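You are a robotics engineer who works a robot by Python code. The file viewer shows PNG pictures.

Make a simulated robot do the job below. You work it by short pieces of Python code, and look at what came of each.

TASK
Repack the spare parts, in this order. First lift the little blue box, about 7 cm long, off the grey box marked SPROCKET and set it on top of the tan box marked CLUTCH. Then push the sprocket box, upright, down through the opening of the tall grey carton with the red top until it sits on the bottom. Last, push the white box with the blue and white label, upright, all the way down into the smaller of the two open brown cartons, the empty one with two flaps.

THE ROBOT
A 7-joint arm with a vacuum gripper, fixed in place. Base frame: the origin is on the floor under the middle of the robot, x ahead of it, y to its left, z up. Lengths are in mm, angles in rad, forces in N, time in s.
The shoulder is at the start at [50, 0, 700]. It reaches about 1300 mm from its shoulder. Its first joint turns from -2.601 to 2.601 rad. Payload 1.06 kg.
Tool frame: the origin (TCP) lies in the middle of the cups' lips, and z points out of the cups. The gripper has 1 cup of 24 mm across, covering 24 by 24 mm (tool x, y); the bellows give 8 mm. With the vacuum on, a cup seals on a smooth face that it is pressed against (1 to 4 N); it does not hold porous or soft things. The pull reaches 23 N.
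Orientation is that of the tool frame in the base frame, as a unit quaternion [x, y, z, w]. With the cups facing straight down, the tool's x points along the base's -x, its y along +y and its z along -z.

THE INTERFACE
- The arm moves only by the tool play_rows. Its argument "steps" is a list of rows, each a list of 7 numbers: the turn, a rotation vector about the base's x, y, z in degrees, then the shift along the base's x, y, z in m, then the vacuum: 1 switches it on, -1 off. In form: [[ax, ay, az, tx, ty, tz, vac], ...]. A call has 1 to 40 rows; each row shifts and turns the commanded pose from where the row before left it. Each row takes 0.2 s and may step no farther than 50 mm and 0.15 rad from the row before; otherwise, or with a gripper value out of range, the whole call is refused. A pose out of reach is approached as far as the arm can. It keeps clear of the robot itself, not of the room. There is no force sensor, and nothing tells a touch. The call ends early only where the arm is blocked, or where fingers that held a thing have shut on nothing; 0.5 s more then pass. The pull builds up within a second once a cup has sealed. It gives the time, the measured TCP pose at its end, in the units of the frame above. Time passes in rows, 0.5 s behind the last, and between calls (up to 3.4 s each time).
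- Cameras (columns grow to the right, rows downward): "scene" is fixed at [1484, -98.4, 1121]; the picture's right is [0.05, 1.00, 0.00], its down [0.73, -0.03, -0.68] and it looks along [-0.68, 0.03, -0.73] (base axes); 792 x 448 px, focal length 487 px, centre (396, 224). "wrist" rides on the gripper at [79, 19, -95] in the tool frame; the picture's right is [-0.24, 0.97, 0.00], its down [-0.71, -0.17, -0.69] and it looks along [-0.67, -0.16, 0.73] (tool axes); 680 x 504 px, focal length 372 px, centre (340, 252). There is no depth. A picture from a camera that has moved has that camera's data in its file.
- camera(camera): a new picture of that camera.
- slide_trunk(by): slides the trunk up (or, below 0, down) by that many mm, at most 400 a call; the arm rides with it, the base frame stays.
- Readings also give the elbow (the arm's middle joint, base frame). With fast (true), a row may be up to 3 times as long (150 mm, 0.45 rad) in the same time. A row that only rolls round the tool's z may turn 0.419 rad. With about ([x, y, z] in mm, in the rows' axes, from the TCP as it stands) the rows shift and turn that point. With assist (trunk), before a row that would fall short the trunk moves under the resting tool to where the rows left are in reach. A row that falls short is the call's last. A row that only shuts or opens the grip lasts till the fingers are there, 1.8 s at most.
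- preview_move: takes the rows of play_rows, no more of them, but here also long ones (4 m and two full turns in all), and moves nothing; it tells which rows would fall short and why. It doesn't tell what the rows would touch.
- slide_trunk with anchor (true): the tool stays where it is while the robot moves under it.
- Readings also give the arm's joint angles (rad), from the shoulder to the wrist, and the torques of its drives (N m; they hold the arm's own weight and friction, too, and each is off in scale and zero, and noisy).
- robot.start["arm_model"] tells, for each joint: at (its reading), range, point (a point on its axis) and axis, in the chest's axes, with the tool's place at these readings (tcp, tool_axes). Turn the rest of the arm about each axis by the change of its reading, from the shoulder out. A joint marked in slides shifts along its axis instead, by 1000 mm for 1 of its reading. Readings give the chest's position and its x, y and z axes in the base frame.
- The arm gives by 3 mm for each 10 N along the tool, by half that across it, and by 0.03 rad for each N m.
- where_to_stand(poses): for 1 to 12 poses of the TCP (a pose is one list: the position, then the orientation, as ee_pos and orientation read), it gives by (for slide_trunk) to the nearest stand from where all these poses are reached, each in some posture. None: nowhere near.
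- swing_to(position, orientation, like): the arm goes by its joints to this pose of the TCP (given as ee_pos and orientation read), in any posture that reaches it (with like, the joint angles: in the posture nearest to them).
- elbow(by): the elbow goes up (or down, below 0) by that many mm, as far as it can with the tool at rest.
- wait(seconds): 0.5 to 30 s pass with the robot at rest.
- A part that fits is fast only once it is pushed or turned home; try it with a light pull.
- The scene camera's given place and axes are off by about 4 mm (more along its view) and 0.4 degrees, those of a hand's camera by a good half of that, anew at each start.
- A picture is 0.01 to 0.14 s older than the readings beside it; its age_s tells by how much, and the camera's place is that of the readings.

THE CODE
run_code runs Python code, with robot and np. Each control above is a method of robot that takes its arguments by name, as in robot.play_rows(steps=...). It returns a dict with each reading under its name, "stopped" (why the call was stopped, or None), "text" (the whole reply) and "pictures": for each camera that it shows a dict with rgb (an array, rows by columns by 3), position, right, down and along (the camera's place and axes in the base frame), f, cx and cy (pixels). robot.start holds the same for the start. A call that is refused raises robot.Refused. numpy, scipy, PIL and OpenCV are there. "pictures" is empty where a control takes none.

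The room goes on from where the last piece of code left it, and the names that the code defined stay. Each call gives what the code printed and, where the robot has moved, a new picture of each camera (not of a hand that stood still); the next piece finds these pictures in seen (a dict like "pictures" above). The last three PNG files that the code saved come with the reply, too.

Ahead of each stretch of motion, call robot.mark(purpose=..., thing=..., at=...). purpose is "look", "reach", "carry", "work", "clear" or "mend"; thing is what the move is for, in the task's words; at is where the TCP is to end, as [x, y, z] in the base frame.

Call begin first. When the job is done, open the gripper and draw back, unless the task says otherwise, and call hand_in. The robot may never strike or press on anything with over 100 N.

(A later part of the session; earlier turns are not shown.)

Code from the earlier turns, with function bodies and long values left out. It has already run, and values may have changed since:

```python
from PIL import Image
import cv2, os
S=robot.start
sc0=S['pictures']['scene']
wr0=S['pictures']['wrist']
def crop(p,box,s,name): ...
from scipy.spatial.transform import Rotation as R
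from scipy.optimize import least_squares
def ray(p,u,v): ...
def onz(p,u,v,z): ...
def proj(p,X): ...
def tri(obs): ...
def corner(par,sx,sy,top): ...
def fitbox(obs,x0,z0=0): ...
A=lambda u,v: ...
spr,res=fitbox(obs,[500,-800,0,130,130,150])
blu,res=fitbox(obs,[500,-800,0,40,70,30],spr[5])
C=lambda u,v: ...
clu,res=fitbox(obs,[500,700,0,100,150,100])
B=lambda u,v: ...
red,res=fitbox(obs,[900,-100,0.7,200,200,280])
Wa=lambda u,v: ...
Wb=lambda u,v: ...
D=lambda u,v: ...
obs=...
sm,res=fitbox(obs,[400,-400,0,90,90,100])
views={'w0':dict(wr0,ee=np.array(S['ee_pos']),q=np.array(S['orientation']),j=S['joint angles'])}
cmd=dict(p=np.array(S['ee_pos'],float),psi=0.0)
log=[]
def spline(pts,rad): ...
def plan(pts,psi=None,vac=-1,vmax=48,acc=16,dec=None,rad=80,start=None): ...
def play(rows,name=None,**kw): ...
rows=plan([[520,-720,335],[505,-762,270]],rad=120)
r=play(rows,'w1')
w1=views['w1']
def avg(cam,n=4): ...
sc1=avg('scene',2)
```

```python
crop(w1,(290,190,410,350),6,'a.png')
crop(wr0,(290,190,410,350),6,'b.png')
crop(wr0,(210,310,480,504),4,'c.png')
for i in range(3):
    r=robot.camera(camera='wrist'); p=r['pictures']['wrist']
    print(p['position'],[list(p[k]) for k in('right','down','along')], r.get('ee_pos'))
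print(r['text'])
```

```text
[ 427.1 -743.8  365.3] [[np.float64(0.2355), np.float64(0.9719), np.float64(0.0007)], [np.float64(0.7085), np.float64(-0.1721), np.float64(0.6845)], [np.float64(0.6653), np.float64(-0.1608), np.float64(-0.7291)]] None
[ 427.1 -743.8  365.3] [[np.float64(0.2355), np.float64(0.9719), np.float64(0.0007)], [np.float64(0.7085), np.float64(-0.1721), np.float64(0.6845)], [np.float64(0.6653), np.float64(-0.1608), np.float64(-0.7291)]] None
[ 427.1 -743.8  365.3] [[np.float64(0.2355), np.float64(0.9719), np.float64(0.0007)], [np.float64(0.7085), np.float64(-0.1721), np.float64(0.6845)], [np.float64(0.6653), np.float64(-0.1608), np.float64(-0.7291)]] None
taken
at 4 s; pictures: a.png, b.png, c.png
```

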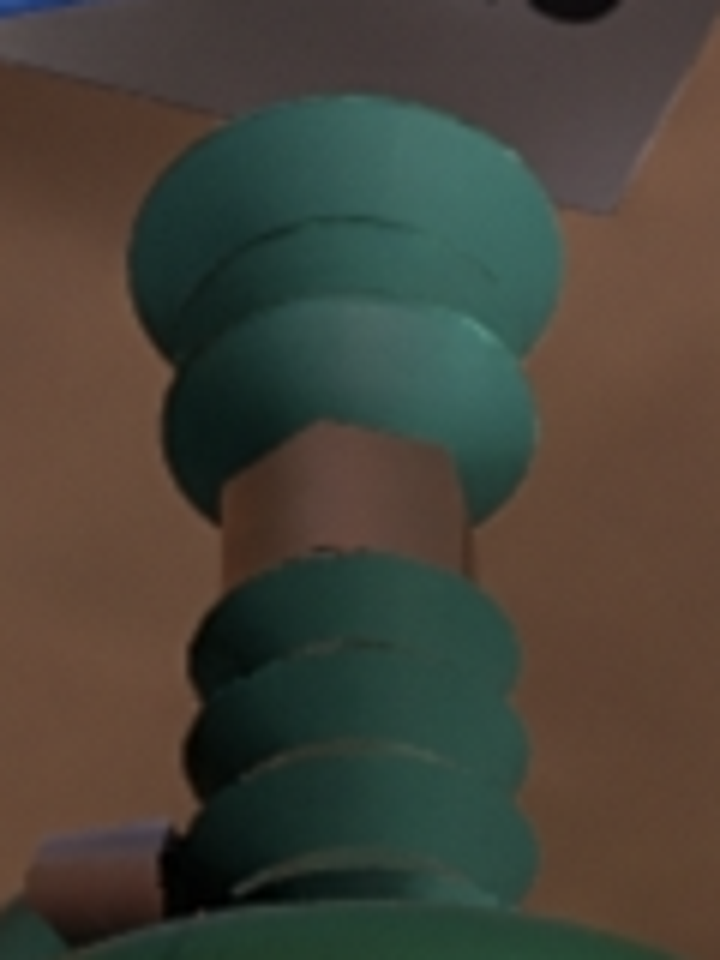

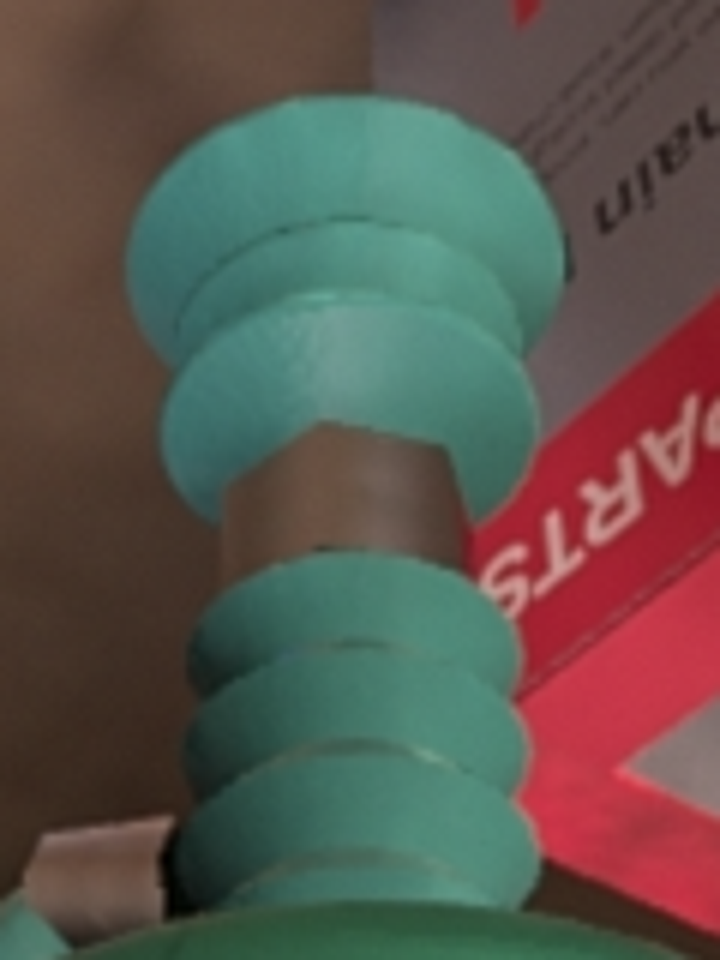

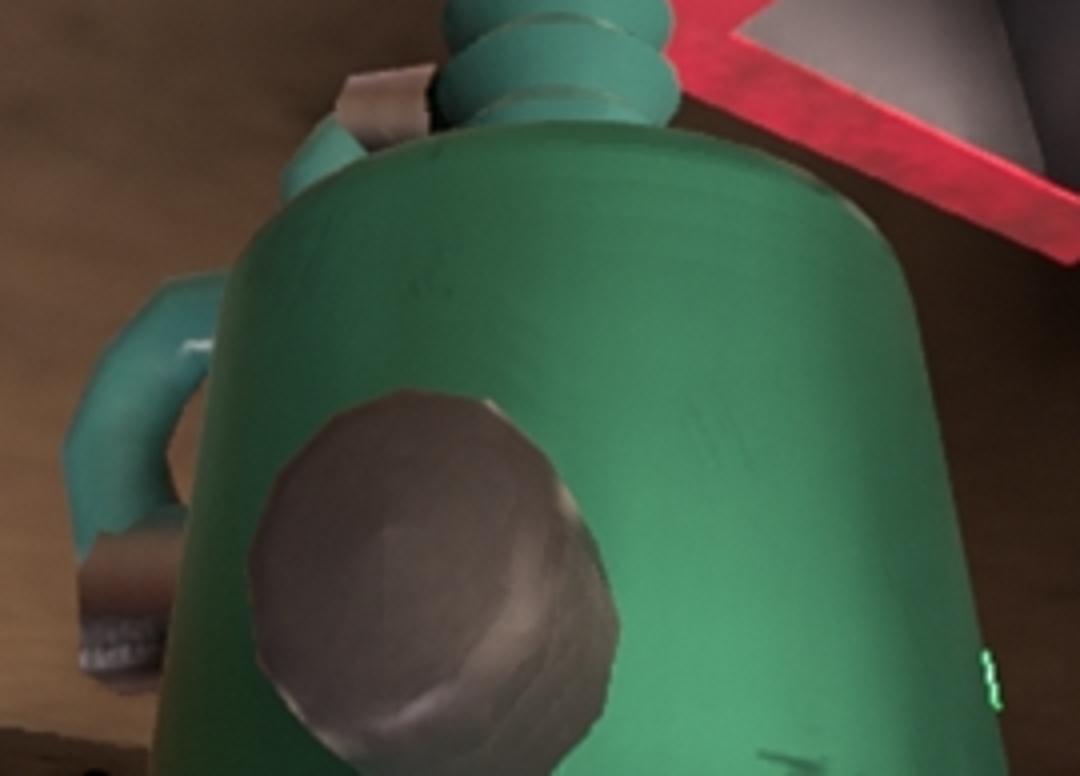

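```python
from scipy.ndimage import map_coordinates, gaussian_filter
R0=R.from_quat([0,1,0,0])
def Rcam(p): return np.stack([p['right'],p['down'],p['along']],1)
def ortho(M): u,_,v=np.linalg.svd(M); return u@v
Rm0=ortho(R0.as_matrix().T@(Rcam(wr0)+Rcam(w1))/2); tm0=np.array([79.,19,-95])
views['w0'].update(cmdp=np.array(S['ee_pos']),psi=0.); views['w1'].update(cmdp=cmd['p'].copy(),psi=0.)
_play=play
def play(rows,name=None,**kw):
    r=_play(rows,name,**kw)
    if name: views[name].update(cmdp=cmd['p'].copy(),psi=cmd['psi'])
    return r
def toolprior(v):
    Rc=(R.from_euler('z',v['psi'],degrees=True)*R0).as_matrix()
    Rt=ortho(R.from_quat(v['q']).as_matrix()+Rcam(v)@Rm0.T+Rc)
    p=(v['ee']+(v['position']-Rt@tm0)+v['cmdp']+CMDOFF)/3
    return p,Rt
CMDOFF=np.array([0.8,-0.6,0.3])
P={'scene':np.zeros(6),'mount':np.zeros(6),'spr':spr.copy(),'blu':blu.copy(),'clu':clu.copy(),'red':red.copy(),'redo':np.array([137.5,147.7]),
   'whi':np.array([785,-336,np.radians(22),73,74,128.5])}
def toolpose(n,P):
    v=views[n]
    if 'prior' not in v: v['prior']=toolprior(v)
    p,Rt=v['prior']; d=P.get('v_'+n,np.zeros(6))
    return p+d[:3],R.from_rotvec(d[3:]/1000).as_matrix()@Rt
def cam(n,P):
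    if n.startswith('s'):
        d=P['scene']; M=R.from_rotvec(d[3:]/1000).as_matrix()@ortho(Rcam(sc0)); pos=sc0['position']+d[:3]; b=sc0
    else:
        p,Rt=toolpose(n,P); d=P['mount']; M=Rt@R.from_rotvec(d[3:]/1000).as_matrix()@Rm0; pos=p+Rt@(tm0+d[:3]); b=wr0
    return dict(position=pos,right=M[:,0],down=M[:,1],along=M[:,2],f=b['f'],cx=b['cx'],cy=b['cy'])
def toolcam(P):
    d=P['mount']; M=R.from_rotvec(d[3:]/1000).as_matrix()@Rm0
    return dict(position=tm0+d[:3],right=M[:,0],down=M[:,1],along=M[:,2],f=wr0['f'],cx=340.,cy=252.)
def pt(P,o,c):
    if o=='blu': return corner(list(P['blu'])+[P['spr'][5]],*c)
    if o=='redo': x=P['red'].copy(); x[3:5]=P['redo']; return corner(x,*c)
    if o in extra: return extra[o](P,c)
    if o.startswith('p_'): return P[o]
    return corner(P[o],*c)
extra={}
imgs={'s0':sc0['rgb'],'s1':sc1['rgb']}
def img(n): return imgs[n] if n in imgs else views[n]['rgb']
def findedge(n,a,b,w=2.0,t0=0.08,t1=0.92,sign=0):
    I=img(n).astype(float); a=np.array(a,float);b=np.array(b,float)
    L=np.linalg.norm(b-a); t=(b-a)/L; nn=np.array([-t[1],t[0]])
    ss=np.arange(t0*L,t1*L,0.7); C=a+ss[:,None]*t
    ok=(C[:,0]>4)&(C[:,0]<I.shape[1]-4)&(C[:,1]>4)&(C[:,1]<I.shape[0]-4); ss=ss[ok]; C=C[ok]
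    if len(ss)<8: return None
    oo=np.arange(-w-1,w+1.01,0.1); G=C[:,None,:]+oo[None,:,None]*nn
    V=np.stack([map_coordinates(I[...,k],[G[...,1]-.5,G[...,0]-.5],order=3,mode='nearest') for k in range(3)],-1)
    D=V[:,10:]-V[:,:-10]; om=oo[5:-5]
    g=np.linalg.norm(D,axis=-1) if sign==0 else np.maximum(0,sign*D.sum(-1))
    g=g/(g.max(1,keepdims=True)+6)
    fr=(ss-ss[0])/(ss[-1]-ss[0]); m=len(om)
    i0,i1=np.meshgrid(np.arange(m),np.arange(m),indexing='ij')
    idx=np.round(i0[...,None]*(1-fr)+i1[...,None]*fr).astype(int)
    sc=g[np.arange(len(ss)),idx].mean(-1); k=np.unravel_index(sc.argmax(),sc.shape)
    return np.array([C[0]+om[k[0]]*nn,C[-1]+om[k[1]]*nn]),sc.max()
PO=[];EO={}
def addp(n,o,c,uv,s=0.6): PO.append((n,o,c,np.array(uv,float),s))
def adde(n,o,c0,c1,w=2.0,t0=0.08,t1=0.92,s=0.35,sign=0):
    a,b=proj(cam(n,P),[pt(P,o,c0),pt(P,o,c1)]); e=findedge(n,a,b,w,t0,t1,sign)
    if e: EO[(n,o,c0,c1)]=(e[0],s,e[1])
def linedist(c,X0,X1,uv):
    M=Rcam(c); l=np.cross((X0-c['position'])@M,(X1-c['position'])@M)
    return (np.c_[uv[:,0]-c['cx'],uv[:,1]-c['cy'],np.full(len(uv),c['f'])]@l)/np.hypot(l[0],l[1])
TCPO=[('w0',B(352,157)),('w1',(125.0,180.0))]
th=np.linspace(0,2*np.pi,360); lip=np.c_[12*np.cos(th),12*np.sin(th),0*th]
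priors=[]
def resid(P,detail=False):
    cs={n:cam(n,P) for n in set([o[0] for o in PO]+[k[0] for k in EO]+['s0'])}
    out=[('scene',P['scene']/[4.5,4,4.5,7,7,7]),('mount',P['mount']/[2.5,2.5,2.5,4,4,4])]
    for k in P:
        if k.startswith('v_'): out.append((k,P[k]/[.6,.6,.6,1.2,1.2,1.2]))
    tc=toolcam(P); q=proj(tc,lip)
    out.append(('cup',np.array([((q[:,0].min()+q[:,0].max())/2-347.75)/.3,(q[:,0].max()-q[:,0].min()-73.2)/1.0,(q[:,1].min()-205.8)/1.0])))
    out.append(('axis',linedist(tc,np.zeros(3),np.array([0,0,-50.]),np.array([[348.4,262],[349.4,300],[349.8,335],[354.4,500]]))/.5))
    for n,uv in TCPO: out.append(('tcp'+n,(proj(cs['s0'],toolpose(n,P)[0])[0]-uv)/0.7))
    for n,o,c,uv,s in PO: out.append(((n,o,c),(proj(cs[n],pt(P,o,c))[0]-uv)/s))
    for (n,o,c0,c1),(uv,s,_) in EO.items(): out.append(((n,o,c0,c1),linedist(cs[n],pt(P,o,c0),pt(P,o,c1),uv)/s))
    for i,f in enumerate(priors): out.append(('prior%d'%i,np.atleast_1d(f(P))))
    return out if detail else np.concatenate([r for _,r in out])
def solve(show=True,thr=2.5):
    for n in set([o[0] for o in PO]+[k[0] for k in EO]):
        if n.startswith('w'): P.setdefault('v_'+n,np.zeros(6))
    keys=list(P); ix=np.r_[0,np.cumsum([len(P[k]) for k in keys])]
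    un=lambda x:{k:x[ix[i]:ix[i+1]] for i,k in enumerate(keys)}
    r=least_squares(lambda x:resid(un(x)),np.concatenate([P[k] for k in keys]),loss='soft_l1',f_scale=1.5,x_scale='jac',max_nfev=25,ftol=1e-5)
    P.update({k:v.copy() for k,v in un(r.x).items()}); sd=un(np.sqrt(np.diag(np.linalg.pinv(r.jac.T@r.jac))))
    if show:
        for k in keys: print(k,P[k],'+-',sd[k],('yaw %.2f+-%.2f'%(np.degrees(P[k][2]),np.degrees(sd[k][2])) if k in('spr','blu','clu','red','whi','sm') else ''))
        print('rms',np.sqrt(np.mean(r.fun**2)),len(r.fun))
        for k,e in resid(P,True):
            if np.abs(e).max()>thr: print('  big',k,e)
for c,uv in [((1,1,1),A(370,481)),((-1,1,1),A(660,243)),((-1,-1,1),A(420,128)),((1,-1,1),A(124,356)),((1,1,0),A(548,792)),((-1,1,0),A(808,552)),((1,-1,0),A(320,668))]: addp('s0','spr',c,uv)
for c,uv in [((1,1,1),A(432,272)),((-1,1,1),A(474,180)),((-1,-1,1),A(274,184)),((1,-1,1),A(230,274)),((1,1,0),A(470,337)),((-1,1,0),A(512,245))]: addp('s0','blu',c,uv)
for c,uv in [((1,1,1),C(685,472)),((-1,1,1),C(662,243)),((-1,-1,1),C(280,170)),((1,-1,1),C(282,388)),((1,-1,0),C(180,578)),((-1,-1,0),C(178,365))]: addp('s0','clu',c,uv)
for c,uv in [((1,1,1),B(812,657)),((-1,1,1),B(567,447)),((-1,-1,1),B(286,655)),((1,-1,1),B(530,908)),((1,-1,0),B(540,1092))]: addp('s0','red',c,uv)
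for c,uv in [((1,1,1),Wb(912,692)),((-1,1,1),Wb(548,398)),((1,-1,1),Wb(415,948)),((-1,1,0),Wb(338,60))]: addp('w0','red',c,uv,1)
for c,s_,w_ in [((-1,1,1),(567,496),(527,508)),((1,1,1),(744,654),(793,705)),((1,-1,1),(533,836),(420,900)),((-1,-1,1),(356,655),(160,776))]: addp('s0','redo',c,B(*s_)); addp('w0','redo',c,Wb(*w_),1)
for c,s_,w_ in [((-1,1,1),(187,488),(406,420)),((1,1,1),(224,576),(614,643)),((1,-1,1),(103,620),(424,773)),((-1,-1,1),(71,526),(209,581))]: addp('s0','whi',c,B(*s_)); addp('w0','whi',c,Wa(*w_),1)
for c,uv in [((1,1,1),(415,170)),((-1,1,1),(408,82)),((-1,-1,1),(253,113)),((1,-1,1),(283,194)),((-1,1,0),(398,57)),((-1,-1,0),(264,87))]: addp('w1','blu',c,uv,1.2)
for c,uv in [((1,1,1),(392.5,225.5)),((-1,1,1),(502,21)),((1,-1,1),(216,180.5))]: addp('w1','spr',c,uv,1.2)
solve()
```

```text
scene [-0.16 -1.42  1.19 -5.29 -1.71 -1.73] +- [3.27 2.67 3.21 2.26 2.64 2.32] 
mount [ 1.05 -2.42 -0.4  -0.5  -0.15 -0.92] +- [0.84 0.34 1.14 1.51 2.61 3.23] 
spr [ 505.9  -766.6    -0.55  127.78  118.19  167.82] +- [1.08 0.79 0.01 0.93 1.04 1.24] yaw -31.41+-0.33
blu [ 506.59 -766.74   -0.03   43.49   68.82   34.34] +- [1.01 0.68 0.01 0.67 0.63 0.92] yaw -1.89+-0.40
clu [573.86 718.04  -0.36 113.52 129.77 106.19] +- [4.68 4.13 0.01 2.24 1.57 2.1 ] yaw -20.89+-0.62
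red [940.96 -95.91   0.7  189.01 198.45 240.14] +- [1.47 1.1  0.   1.26 1.11 1.25] yaw 40.24+-0.22
redo [137.65 148.28] +- [1.1  0.97] 
whi [ 784.07 -340.67    0.38   73.66   73.5   125.81] +- [1.18 1.09 0.01 0.94 1.   1.64] yaw 21.67+-0.53
v_w0 [-0.01  0.02 -0.07 -0.2  -0.01  0.15] +- [0.59 0.57 0.58 1.15 1.17 1.18] 
v_w1 [ 0.01  0.01 -0.07  0.08  0.02 -0.03] +- [0.59 0.58 0.58 1.19 1.19 1.19] 
rms 0.45331055367835704 141
at 4 s; pictures: none, as the robot has not moved
```

```python
print(toolpose('w1',P)[0])
tgt=np.array([506.6,-766.7,198.0])-CMDOFF
robot.mark(purpose='reach',thing='little blue box',at=[506.6,-766.7,198.0])
rows=plan([[tgt[0],tgt[1],235],tgt],dec=7,rad=20)
for rw in rows[-2:]: rw[6]=1
rows+=[[0,0,0,0,0,0,1]]*2
r=play(rows,'w2')
crop(views['w2'],(190,110,500,360),3,'a.png')
```

```text
[ 505.78 -763.2   270.45]
8 rows; t 5.4 stopped None cmd [ 505.8 -766.1  197.7] 0.0 meas [506.8, -766.8, 199.2] [0.   0.   0.11] 
  j [1.033, 1.239, 0.234, 0.232, 0.0, -1.239, -1.033] tq [-1.08, 0.67, -1.14, -0.51, 0.12, -0.27, -0.01] chest [-0.5, -0.2, 699.9]
at 5 s; pictures: scene, wrist, a.png
```

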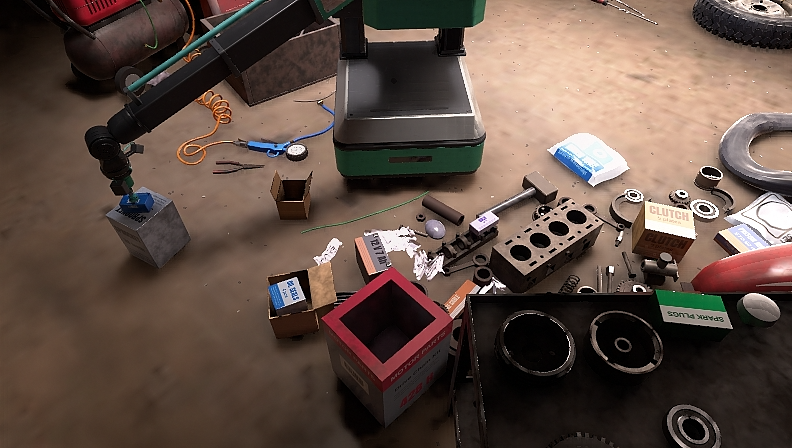

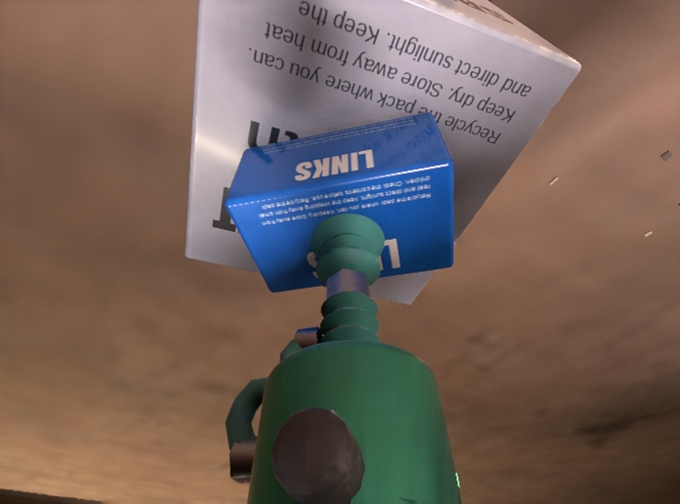

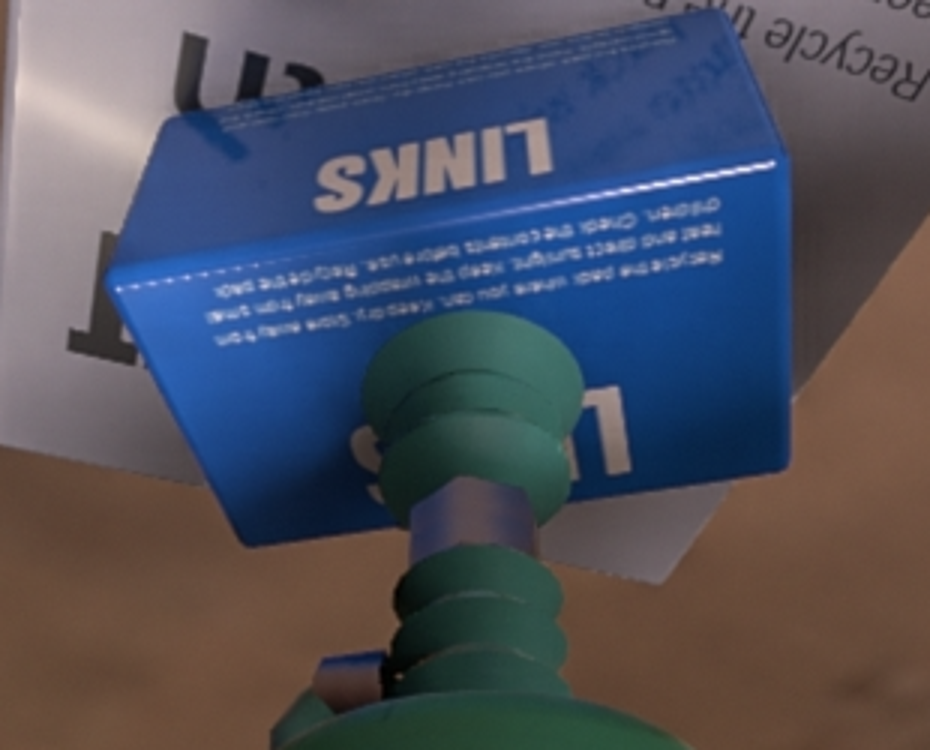

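```python
rows=plan([[507,-766,300],[590,0,310],[573,718,270],[573,718,185]],vac=1,vmax=49.5,acc=18,rad=[70,500,70])
print(len(rows),robot.preview_move(steps=rows)['text'])
robot.mark(purpose='carry',thing='little blue box',at=[574,718,138])
r=play(rows,'w3')
```

```text
36 every row is in reach
36 rows; t 13.1 stopped None cmd [573. 718. 185.] 0.0 meas [574.5, 718.4, 183.3] [0.   0.   0.11] 
  j [-0.941, 1.222, 0.234, 0.232, 0.002, -1.22, 0.941] tq [-1.25, 7.02, -2.08, -1.18, 0.1, -0.11, 0.0] chest [-0.3, -0.4, 699.9]
at 13 s; pictures: scene, wrist
```

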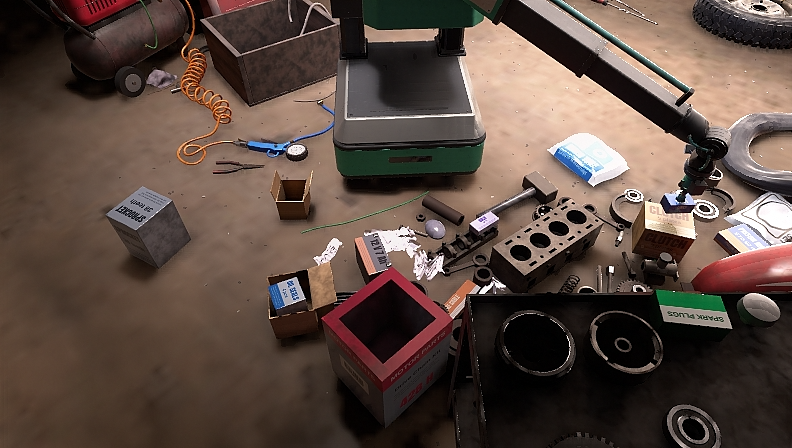

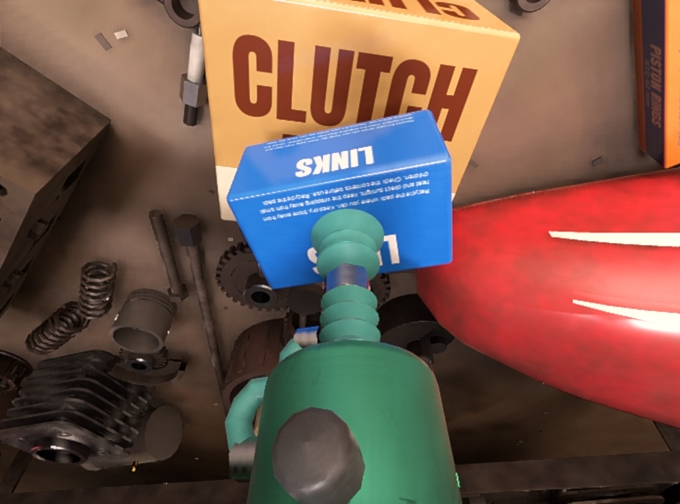

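```python
imgs['s3']=avg('scene',3)['rgb']
addp('w3','clu',(-1,1,1),(521,35),1.2); addp('w3','clu',(1,-1,1),(221,219),1.2)
for c,uv in [((1,1,1),(411,304.5)),((-1,1,1),(582,67)),((1,-1,1),(185,257))]: addp('w2','spr',c,uv,1.5)
solve(False)
TOP=[((1,1,1),(-1,1,1)),((-1,1,1),(-1,-1,1)),((-1,-1,1),(1,-1,1)),((1,-1,1),(1,1,1))]
def addseg(n,o,c0,c1,a,b,w=2.5,s=0.5,sign=0):
    e=findedge(n,a,b,w,0.0,1.0,sign); EO[(n,o,c0,c1)]=(e[0],s,e[1])
adde('w3','clu',*TOP[0],t0=0.4,t1=0.95,w=3); adde('w3','clu',*TOP[2],w=3); adde('w3','clu',*TOP[1],w=3,s=1)
adde('w1','spr',*TOP[0],t0=0.45,t1=0.95,w=3); adde('w1','spr',*TOP[2],w=3); adde('w1','spr',*TOP[3],t1=0.6,w=3)
adde('w2','spr',*TOP[0],t0=0.45,t1=0.95,w=3); adde('w2','spr',*TOP[2],w=3); adde('w2','spr',*TOP[3],t0=0.02,t1=0.24,w=3)
for n in('w1','w2'):
    adde(n,'blu',*TOP[0],w=3,s=.6); adde(n,'blu',*TOP[2],w=3,s=.6); adde(n,'blu',*TOP[3],w=3,s=.8,t1=0.9 if n=='w1' else 0.25); adde(n,'blu',(-1,1,0),(-1,-1,0),w=3,s=.8)
for e in TOP: adde('s3','spr',*e,w=1.2); adde('s1','clu',*e,w=1.2,s=0.5); adde('s1','redo',*e,w=1.2); adde('w0','redo',*e,w=2); adde('s1','whi',*e,w=1.2,s=.4)
solve()
def overlay(n,objs,box,s,name,gain=1.0):
    im=np.array(Image.fromarray(img(n)).crop(box).resize(((box[2]-box[0])*s,(box[3]-box[1])*s),Image.BICUBIC))
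    im=np.ascontiguousarray((255*(im/255.)**(1/gain)).astype(np.uint8)); c=cam(n,P)
    T=lambda q:tuple(int(round(x)) for x in (np.array(q)-box[:2])*s)
    for o in objs:
        E=list(TOP)+[((a[0],a[1],0),(b[0],b[1],0)) for a,b in TOP]+[(a,(a[0],a[1],0)) for a,b in TOP]
        for a,b in E:
            q=proj(c,[pt(P,o,a),pt(P,o,b)]); cv2.line(im,T(q[0]),T(q[1]),(0,255,0),1,cv2.LINE_AA)
    for k,v in EO.items():
        if k[0]==n and k[1] in objs:
            for q in v[0]: cv2.circle(im,T(q),3,(255,255,0),1)
    Image.fromarray(im).save(name)
overlay('w3',['clu'],(170,0,560,320),3,'a.png'); overlay('w2',['spr','blu'],(170,0,600,320),3,'b.png'); overlay('s3',['red','redo'],(310,255,465,435),6,'c.png',2.0)
```

```text
noise 0.7543146522160675 [array([1484. ,  -98.4, 1121. ]), array([1484. ,  -98.4, 1121. ]), array([1484. ,  -98.4, 1121. ])]
scene [ 1.95 -0.81  1.99 -6.55 -2.48 -3.03] +- [2.29 2.08 2.2  1.1  2.14 1.13] 
mount [ 1.83 -2.28 -0.48 -0.7  -5.12 -0.28] +- [0.75 0.28 0.98 1.33 2.13 2.42] 
spr [ 506.66 -766.94   -0.55  128.59  119.27  166.64] +- [0.87 0.5  0.   0.6  0.56 0.98] yaw -31.65+-0.16
blu [ 507.17 -766.84   -0.03   43.82   69.61   34.53] +- [0.87 0.48 0.   0.49 0.45 0.52] yaw -1.74+-0.23
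clu [579.59 716.92  -0.37 114.6  130.12 107.33] +- [1.07 0.68 0.   0.92 0.77 1.28] yaw -21.39+-0.18
red [943.2  -95.68   0.7  190.03 199.19 239.96] +- [1.   0.91 0.   1.05 0.88 1.1 ] yaw 40.10+-0.15
redo [137.97 148.83] +- [0.55 0.47] 
whi [ 785.66 -341.05    0.37   74.36   74.25  125.21] +- [1.04 0.82 0.01 0.75 0.72 1.29] yaw 21.48+-0.42
v_w0 [-0.02  0.   -0.13  0.03 -0.33 -0.05] +- [0.58 0.55 0.58 1.11 1.18 1.16] 
v_w1 [-0.12 -0.11 -0.46 -0.41 -0.03 -0.02] +- [0.45 0.43 0.54 1.17 1.17 1.1 ] 
v_w3 [-0.02 -0.   -0.1   0.01  0.1   0.09] +- [0.59 0.59 0.58 1.19 1.19 1.19] 
v_w2 [ 0.12  0.12  0.49  0.97 -0.21  0.05] +- [0.45 0.44 0.5  1.29 1.18 1.1 ] 
rms 0.5846932499408293 237
at 13 s; pictures: a.png, b.png, c.png
```

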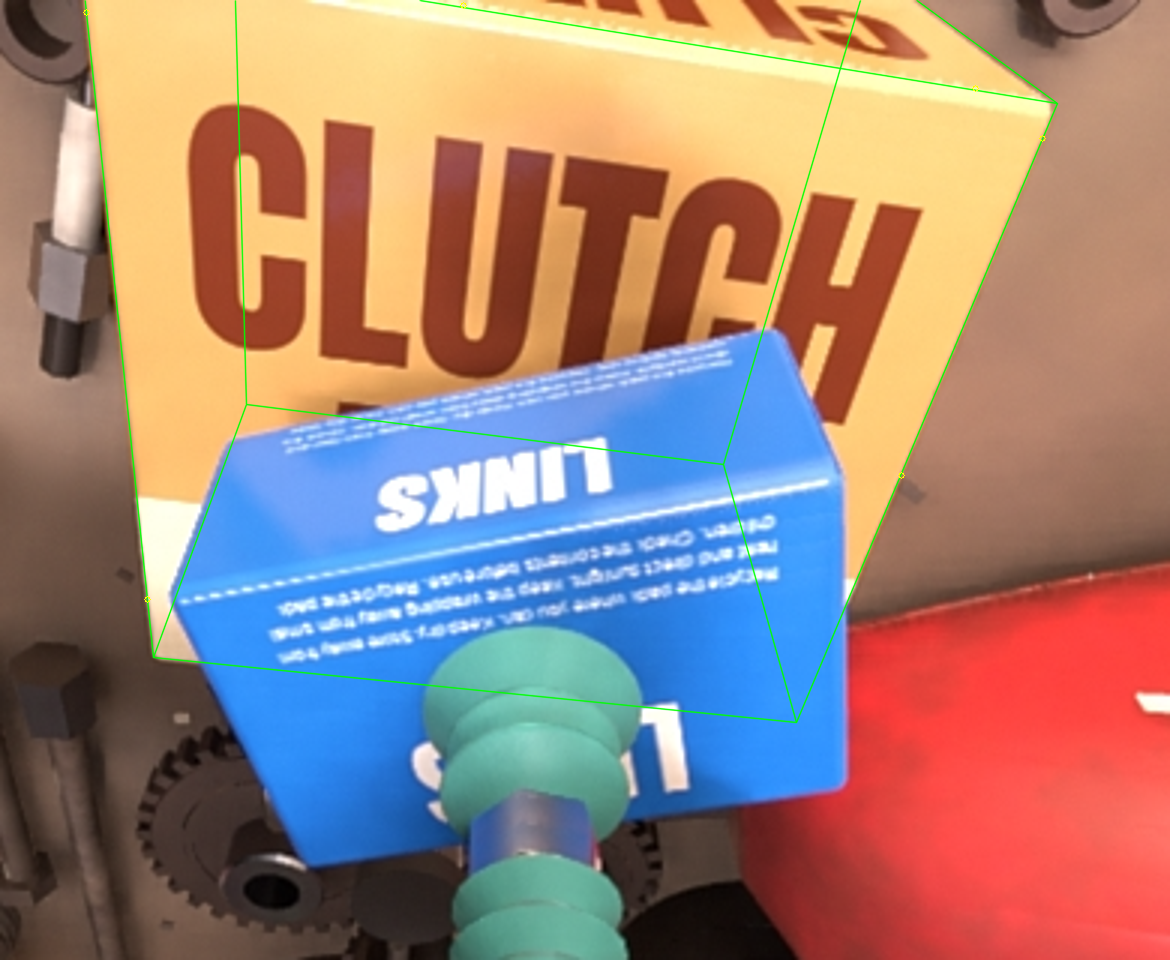

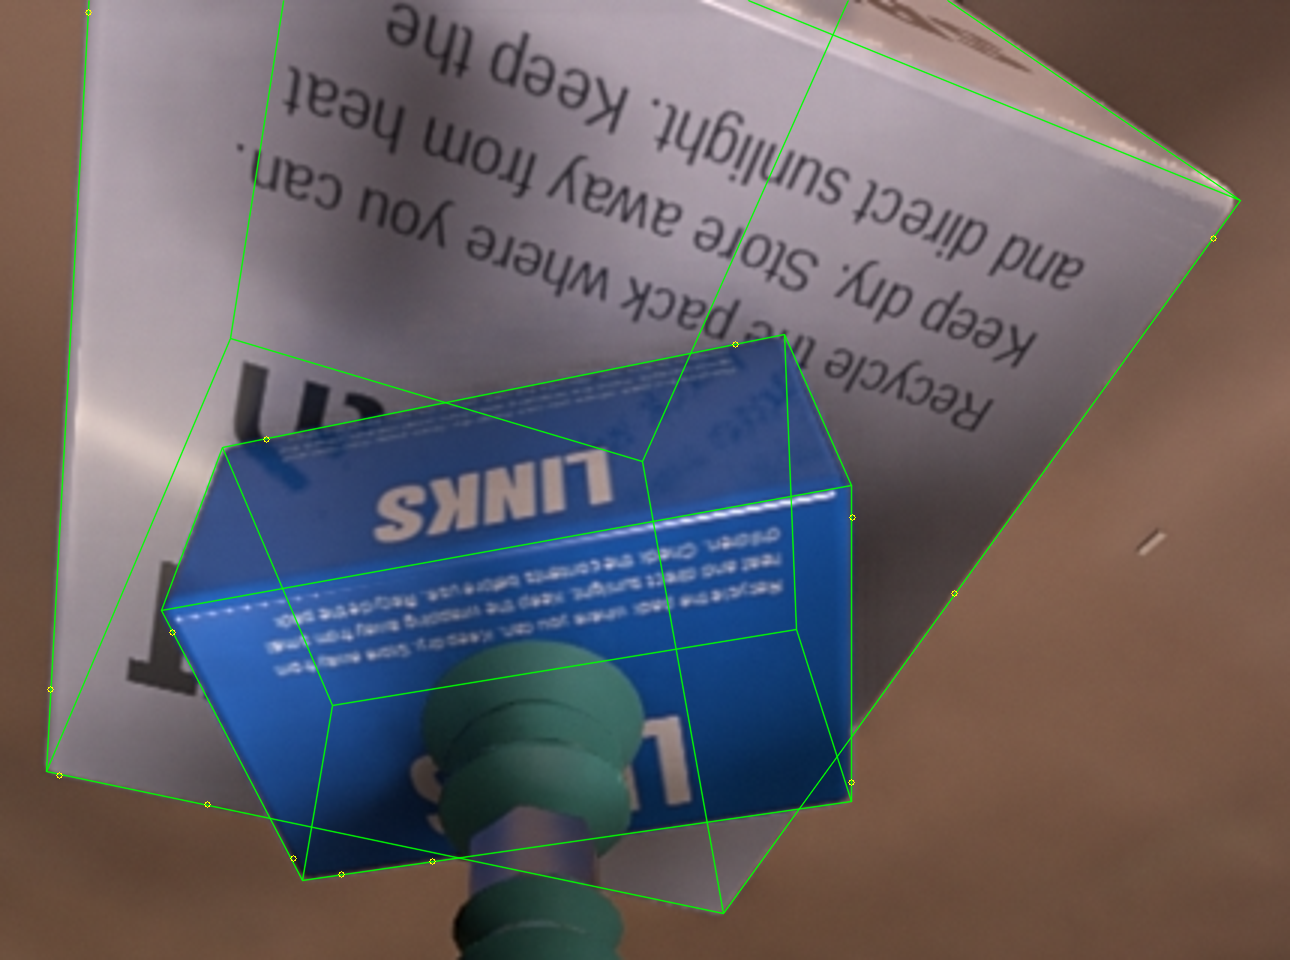

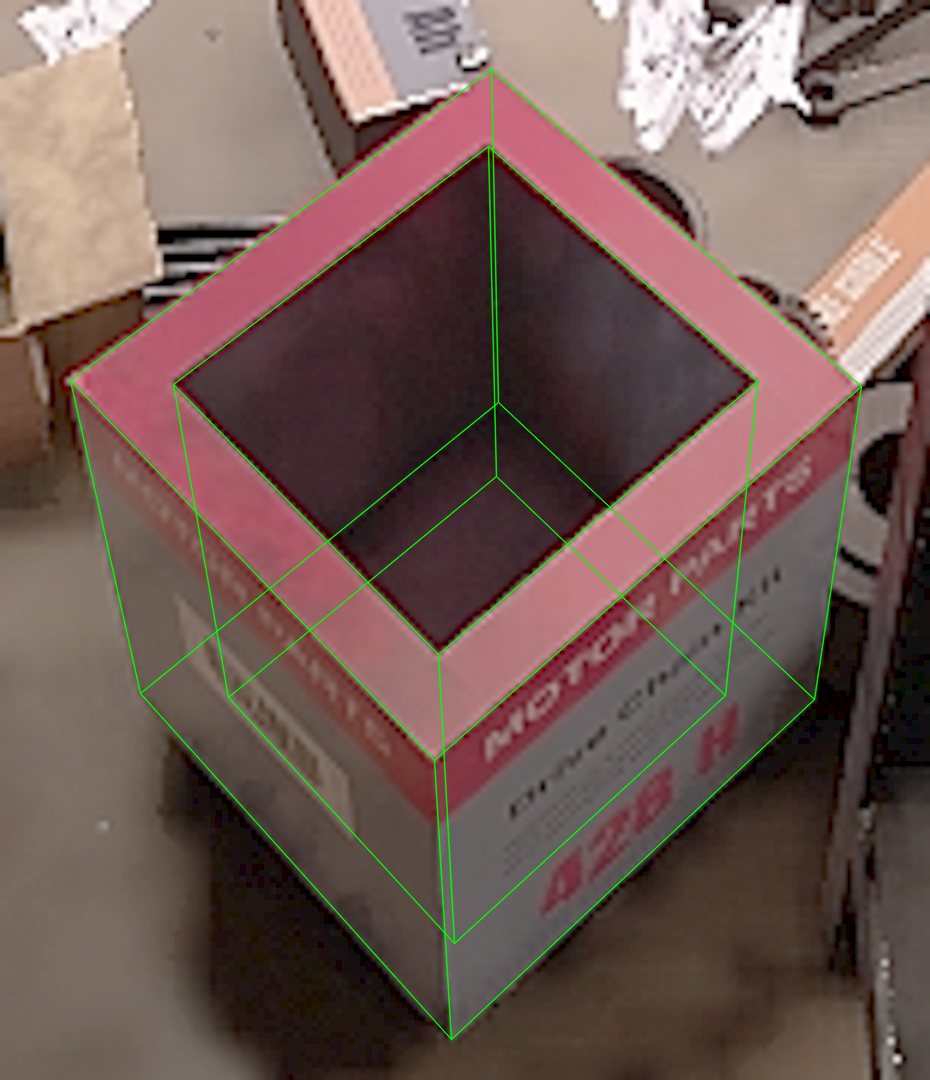

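```python
tgt=np.array([578.6,717.4,138.3])
rows=plan([[tgt[0],tgt[1],160],tgt],vac=1,dec=6,rad=15)
r=play(rows,'w4')
def cuptop(n):
    I=img(n).astype(float)[195:235,342:354].mean(1)
    g=I[:,1]/I.sum(1); d=np.diff(g); i=d.argmax(); w=np.maximum(d[i-1:i+2],0)
    return 195+1+(w@np.arange(i-1,i+2))/w.sum()
print([(n,round(cuptop(n),1)) for n in views])
```

```text
5 rows; t 14.3 stopped None cmd [578.6 717.4 138.3] 0.0 meas [580.3, 716.8, 142.7] [0.   0.   0.11] 
  j [-0.934, 1.182, 0.243, 0.241, 0.002, -1.18, 0.934] tq [-1.27, -2.29, 1.15, 2.5, 0.05, 0.16, 0.04] chest [-0.6, -0.8, 700.1]
[('w0', np.float64(205.2)), ('w1', np.float64(205.2)), ('w2', np.float64(213.2)), ('w3', np.float64(208.3)), ('w4', np.float64(208.4))]
at 14 s; pictures: scene, wrist
```

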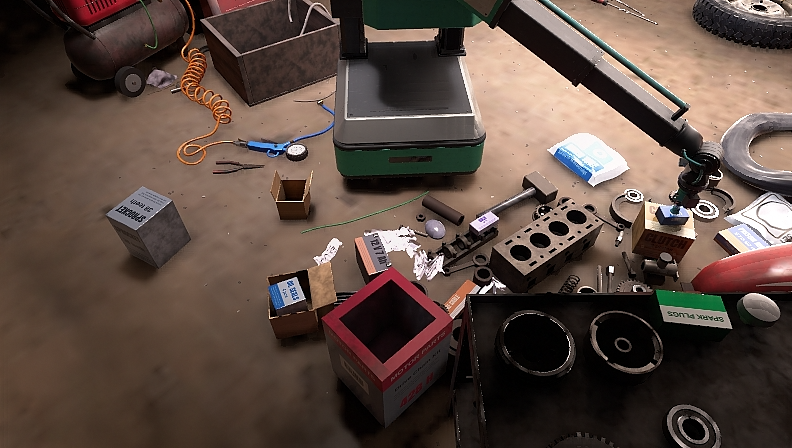

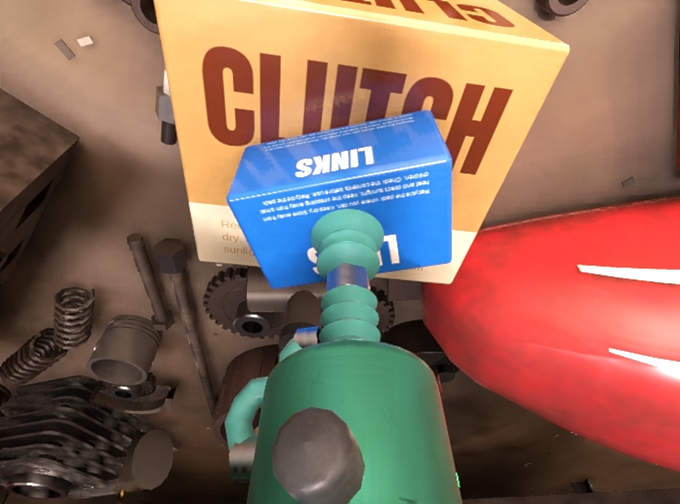

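```python
def plan(pts,psi=None,vac=-1,vmax=48,acc=16,dec=None,rad=80,start=None,turn=(0,0)):
    st=start or cmd
    dec=dec or acc
    Pp=spline([st['p']]+list(pts),rad)
    s=np.r_[0,np.cumsum(np.linalg.norm(np.diff(Pp,axis=0),axis=1))]; L=s[-1]
    dpsi=0 if psi is None else psi-st['psi']
    n=1
    while True:
        k=np.arange(n); v=np.minimum(vmax,np.minimum(acc*(k+0.6),dec*(n-k-0.4)))
        fr=np.r_[0,np.cumsum(v)]/v.sum()
        ft=np.clip((fr*L-turn[0])/(L-turn[0]-turn[1]),0,1)
        if turn!=(0,0): ft=0.5*ft+0.5*(3*ft**2-2*ft**3)
        if v.sum()>=L and abs(dpsi)*np.diff(ft).max()<=8.3: break
        n+=1
    Q=np.stack([np.interp(fr*L,s,Pp[:,i]) for i in range(3)],1)
    return [[0,0,float(dpsi*(ft[i+1]-ft[i]))]+[float(x) for x in (Q[i+1]-Q[i])/1000]+[vac] for i in range(n)]
rows=plan([[578.6,717.4,262],[524,-400,262]],psi=-95,vac=-1,acc=16,dec=20,rad=80,turn=(50,0))
print(len(rows),robot.preview_move(steps=rows)['text'])
# engine block height, roughly
for z in(100,130,160): print(z,onz(sc0,523,275,z),onz(sc0,520,294,0))
robot.mark(purpose='clear',thing='little blue box',at=[579,717,175])
r=play([[0,0,0,0,0,0,-1]]*2+plan([[578.6,717.4,175]],acc=12,dec=30),'w5')
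print(cuptop('w5'))
if cuptop('w5')<206.5 and abs(r['ee_pos'][2]-175)<8:
    rows=plan([[578.6,717.4,262],[524,-400,262]],psi=-95,vac=-1,acc=22,dec=22,rad=80,turn=(10,0))
    robot.mark(purpose='reach',thing='sprocket box',at=[506.7,-767,163])
    r=play(rows,'w6')
Image.fromarray(img('w5')).save('a.png')
```

```text
28 every row is in reach
100 [738.05 267.06 100.  ] [729.17 280.02   0.  ]
130 [759.97 256.32 130.  ] [729.17 280.02   0.  ]
160 [781.89 245.58 160.  ] [729.17 280.02   0.  ]
5 rows; t 16.2 stopped None cmd [578.6 717.4 175. ] 0.0 meas [579.9, 716.0, 175.2] [ 0.11 -0.    0.11] 
  j [-0.934, 1.215, 0.236, 0.236, 0.002, -1.211, 0.932] tq [-0.64, 27.47, -9.85, -9.45, 0.1, -0.14, -0.04] chest [-0.3, -0.4, 699.8]
206.08047484158854
27 rows; t 22.0 stopped None cmd [ 524. -400.  262.] -95.0 meas [525.3, -403.0, 262.5] [-94.78   0.16  -0.01] 
  j [0.703, 1.197, 0.096, 0.094, 0.003, -1.199, 0.951] tq [-1.24, 19.35, -10.74, -10.48, 0.0, 0.02, 0.05] chest [-0.3, -0.5, 699.9]
at 22 s; pictures: scene, wrist, a.png
```

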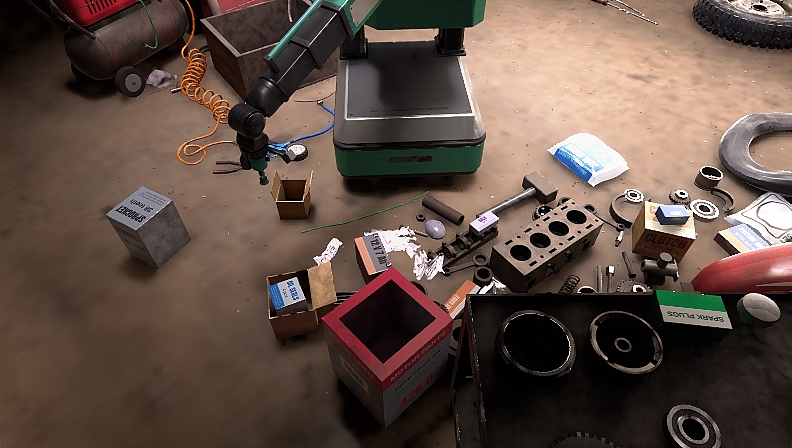

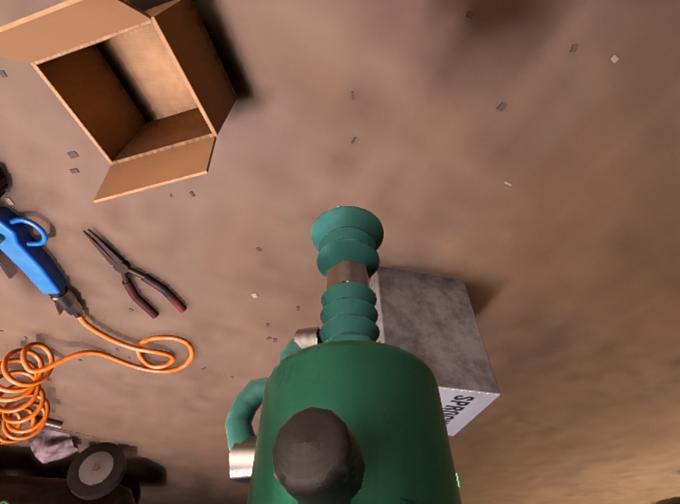

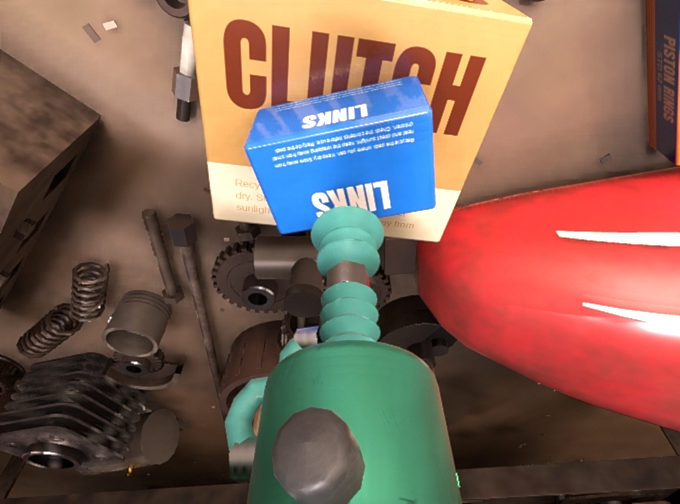

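```python
print(seen['wrist']['position'],views['w6']['position'],np.abs(seen['wrist']['rgb'].astype(float)-views['w6']['rgb']).mean())
g=lambda I:cv2.cvtColor(I,cv2.COLOR_RGB2GRAY).astype(np.float32)
print(cv2.phaseCorrelate(g(seen['wrist']['rgb'])[0:220,0:260],g(views['w6']['rgb'])[0:220,0:260]))
AM=S['arm_model']
def fk(j):
    T=np.eye(4)
    for i in range(7):
        d=j[i]-AM['at'][i]; ax=np.array(AM['axis'][i]); ax=ax/np.linalg.norm(ax); M=np.eye(4)
        if AM['slides'][i]: M[:3,3]=ax*d*1000
        else:
            M[:3,:3]=R.from_rotvec(ax*d).as_matrix(); p=np.array(AM['point'][i]); M[:3,3]=p-M[:3,:3]@p
        T=T@M
    return (T@np.r_[AM['tcp'],1])[:3]+[-0.35,-0.5,699.9]
for n,v in views.items():
    p,Rt=toolprior(v)
    print(n,'ee',v['ee']-v['cmdp'],'cam',v['position']-Rt@tm0-v['cmdp'],'fk',fk(v['j'])-v['cmdp'])
crop(seen['wrist'],(0,0,250,215),5,'a.png')
crop(seen['wrist'],(360,255,520,445),5,'b.png')
crop(seen['scene'],(260,160,330,230),12,'c.png')
```

```text
[ 551.7 -324.8  356.8] [ 551.7 -324.8  356.8] 1.960035403050109
((0.0048527226381906985, 0.48993308854859663), 0.9939817856525688)
w0 ee [0. 0. 0.] cam [ 2.11 -0.26  1.2 ] fk [ 0.76 -1.3   0.58]
w1 ee [ 0.4 -2.3  1. ] cam [ 1.09 -0.72  0.28] fk [ 1.03 -3.65  0.2 ]
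w2 ee [ 1.  -0.7  1.5] cam [ 1.71 -1.31  2.59] fk [ 1.94 -2.42  1.2 ]
w3 ee [ 1.5  0.4 -1.7] cam [ 0.83  0.42 -1.7 ] fk [ 0.12  0.39 -1.25]
w4 ee [ 1.7 -0.6  4.4] cam [ 1.51 -1.32  4.47] fk [ 1.33 -0.27  3.34]
w5 ee [ 1.3 -1.4  0.2] cam [ 2.43 -0.21 -0.41] fk [1.75 0.3  0.44]
w6 ee [ 1.3 -3.   0.5] cam [ 2.04 -1.7  -0.35] fk [ 1.45 -3.01  0.41]
at 22 s; pictures: a.png, b.png, c.png
```

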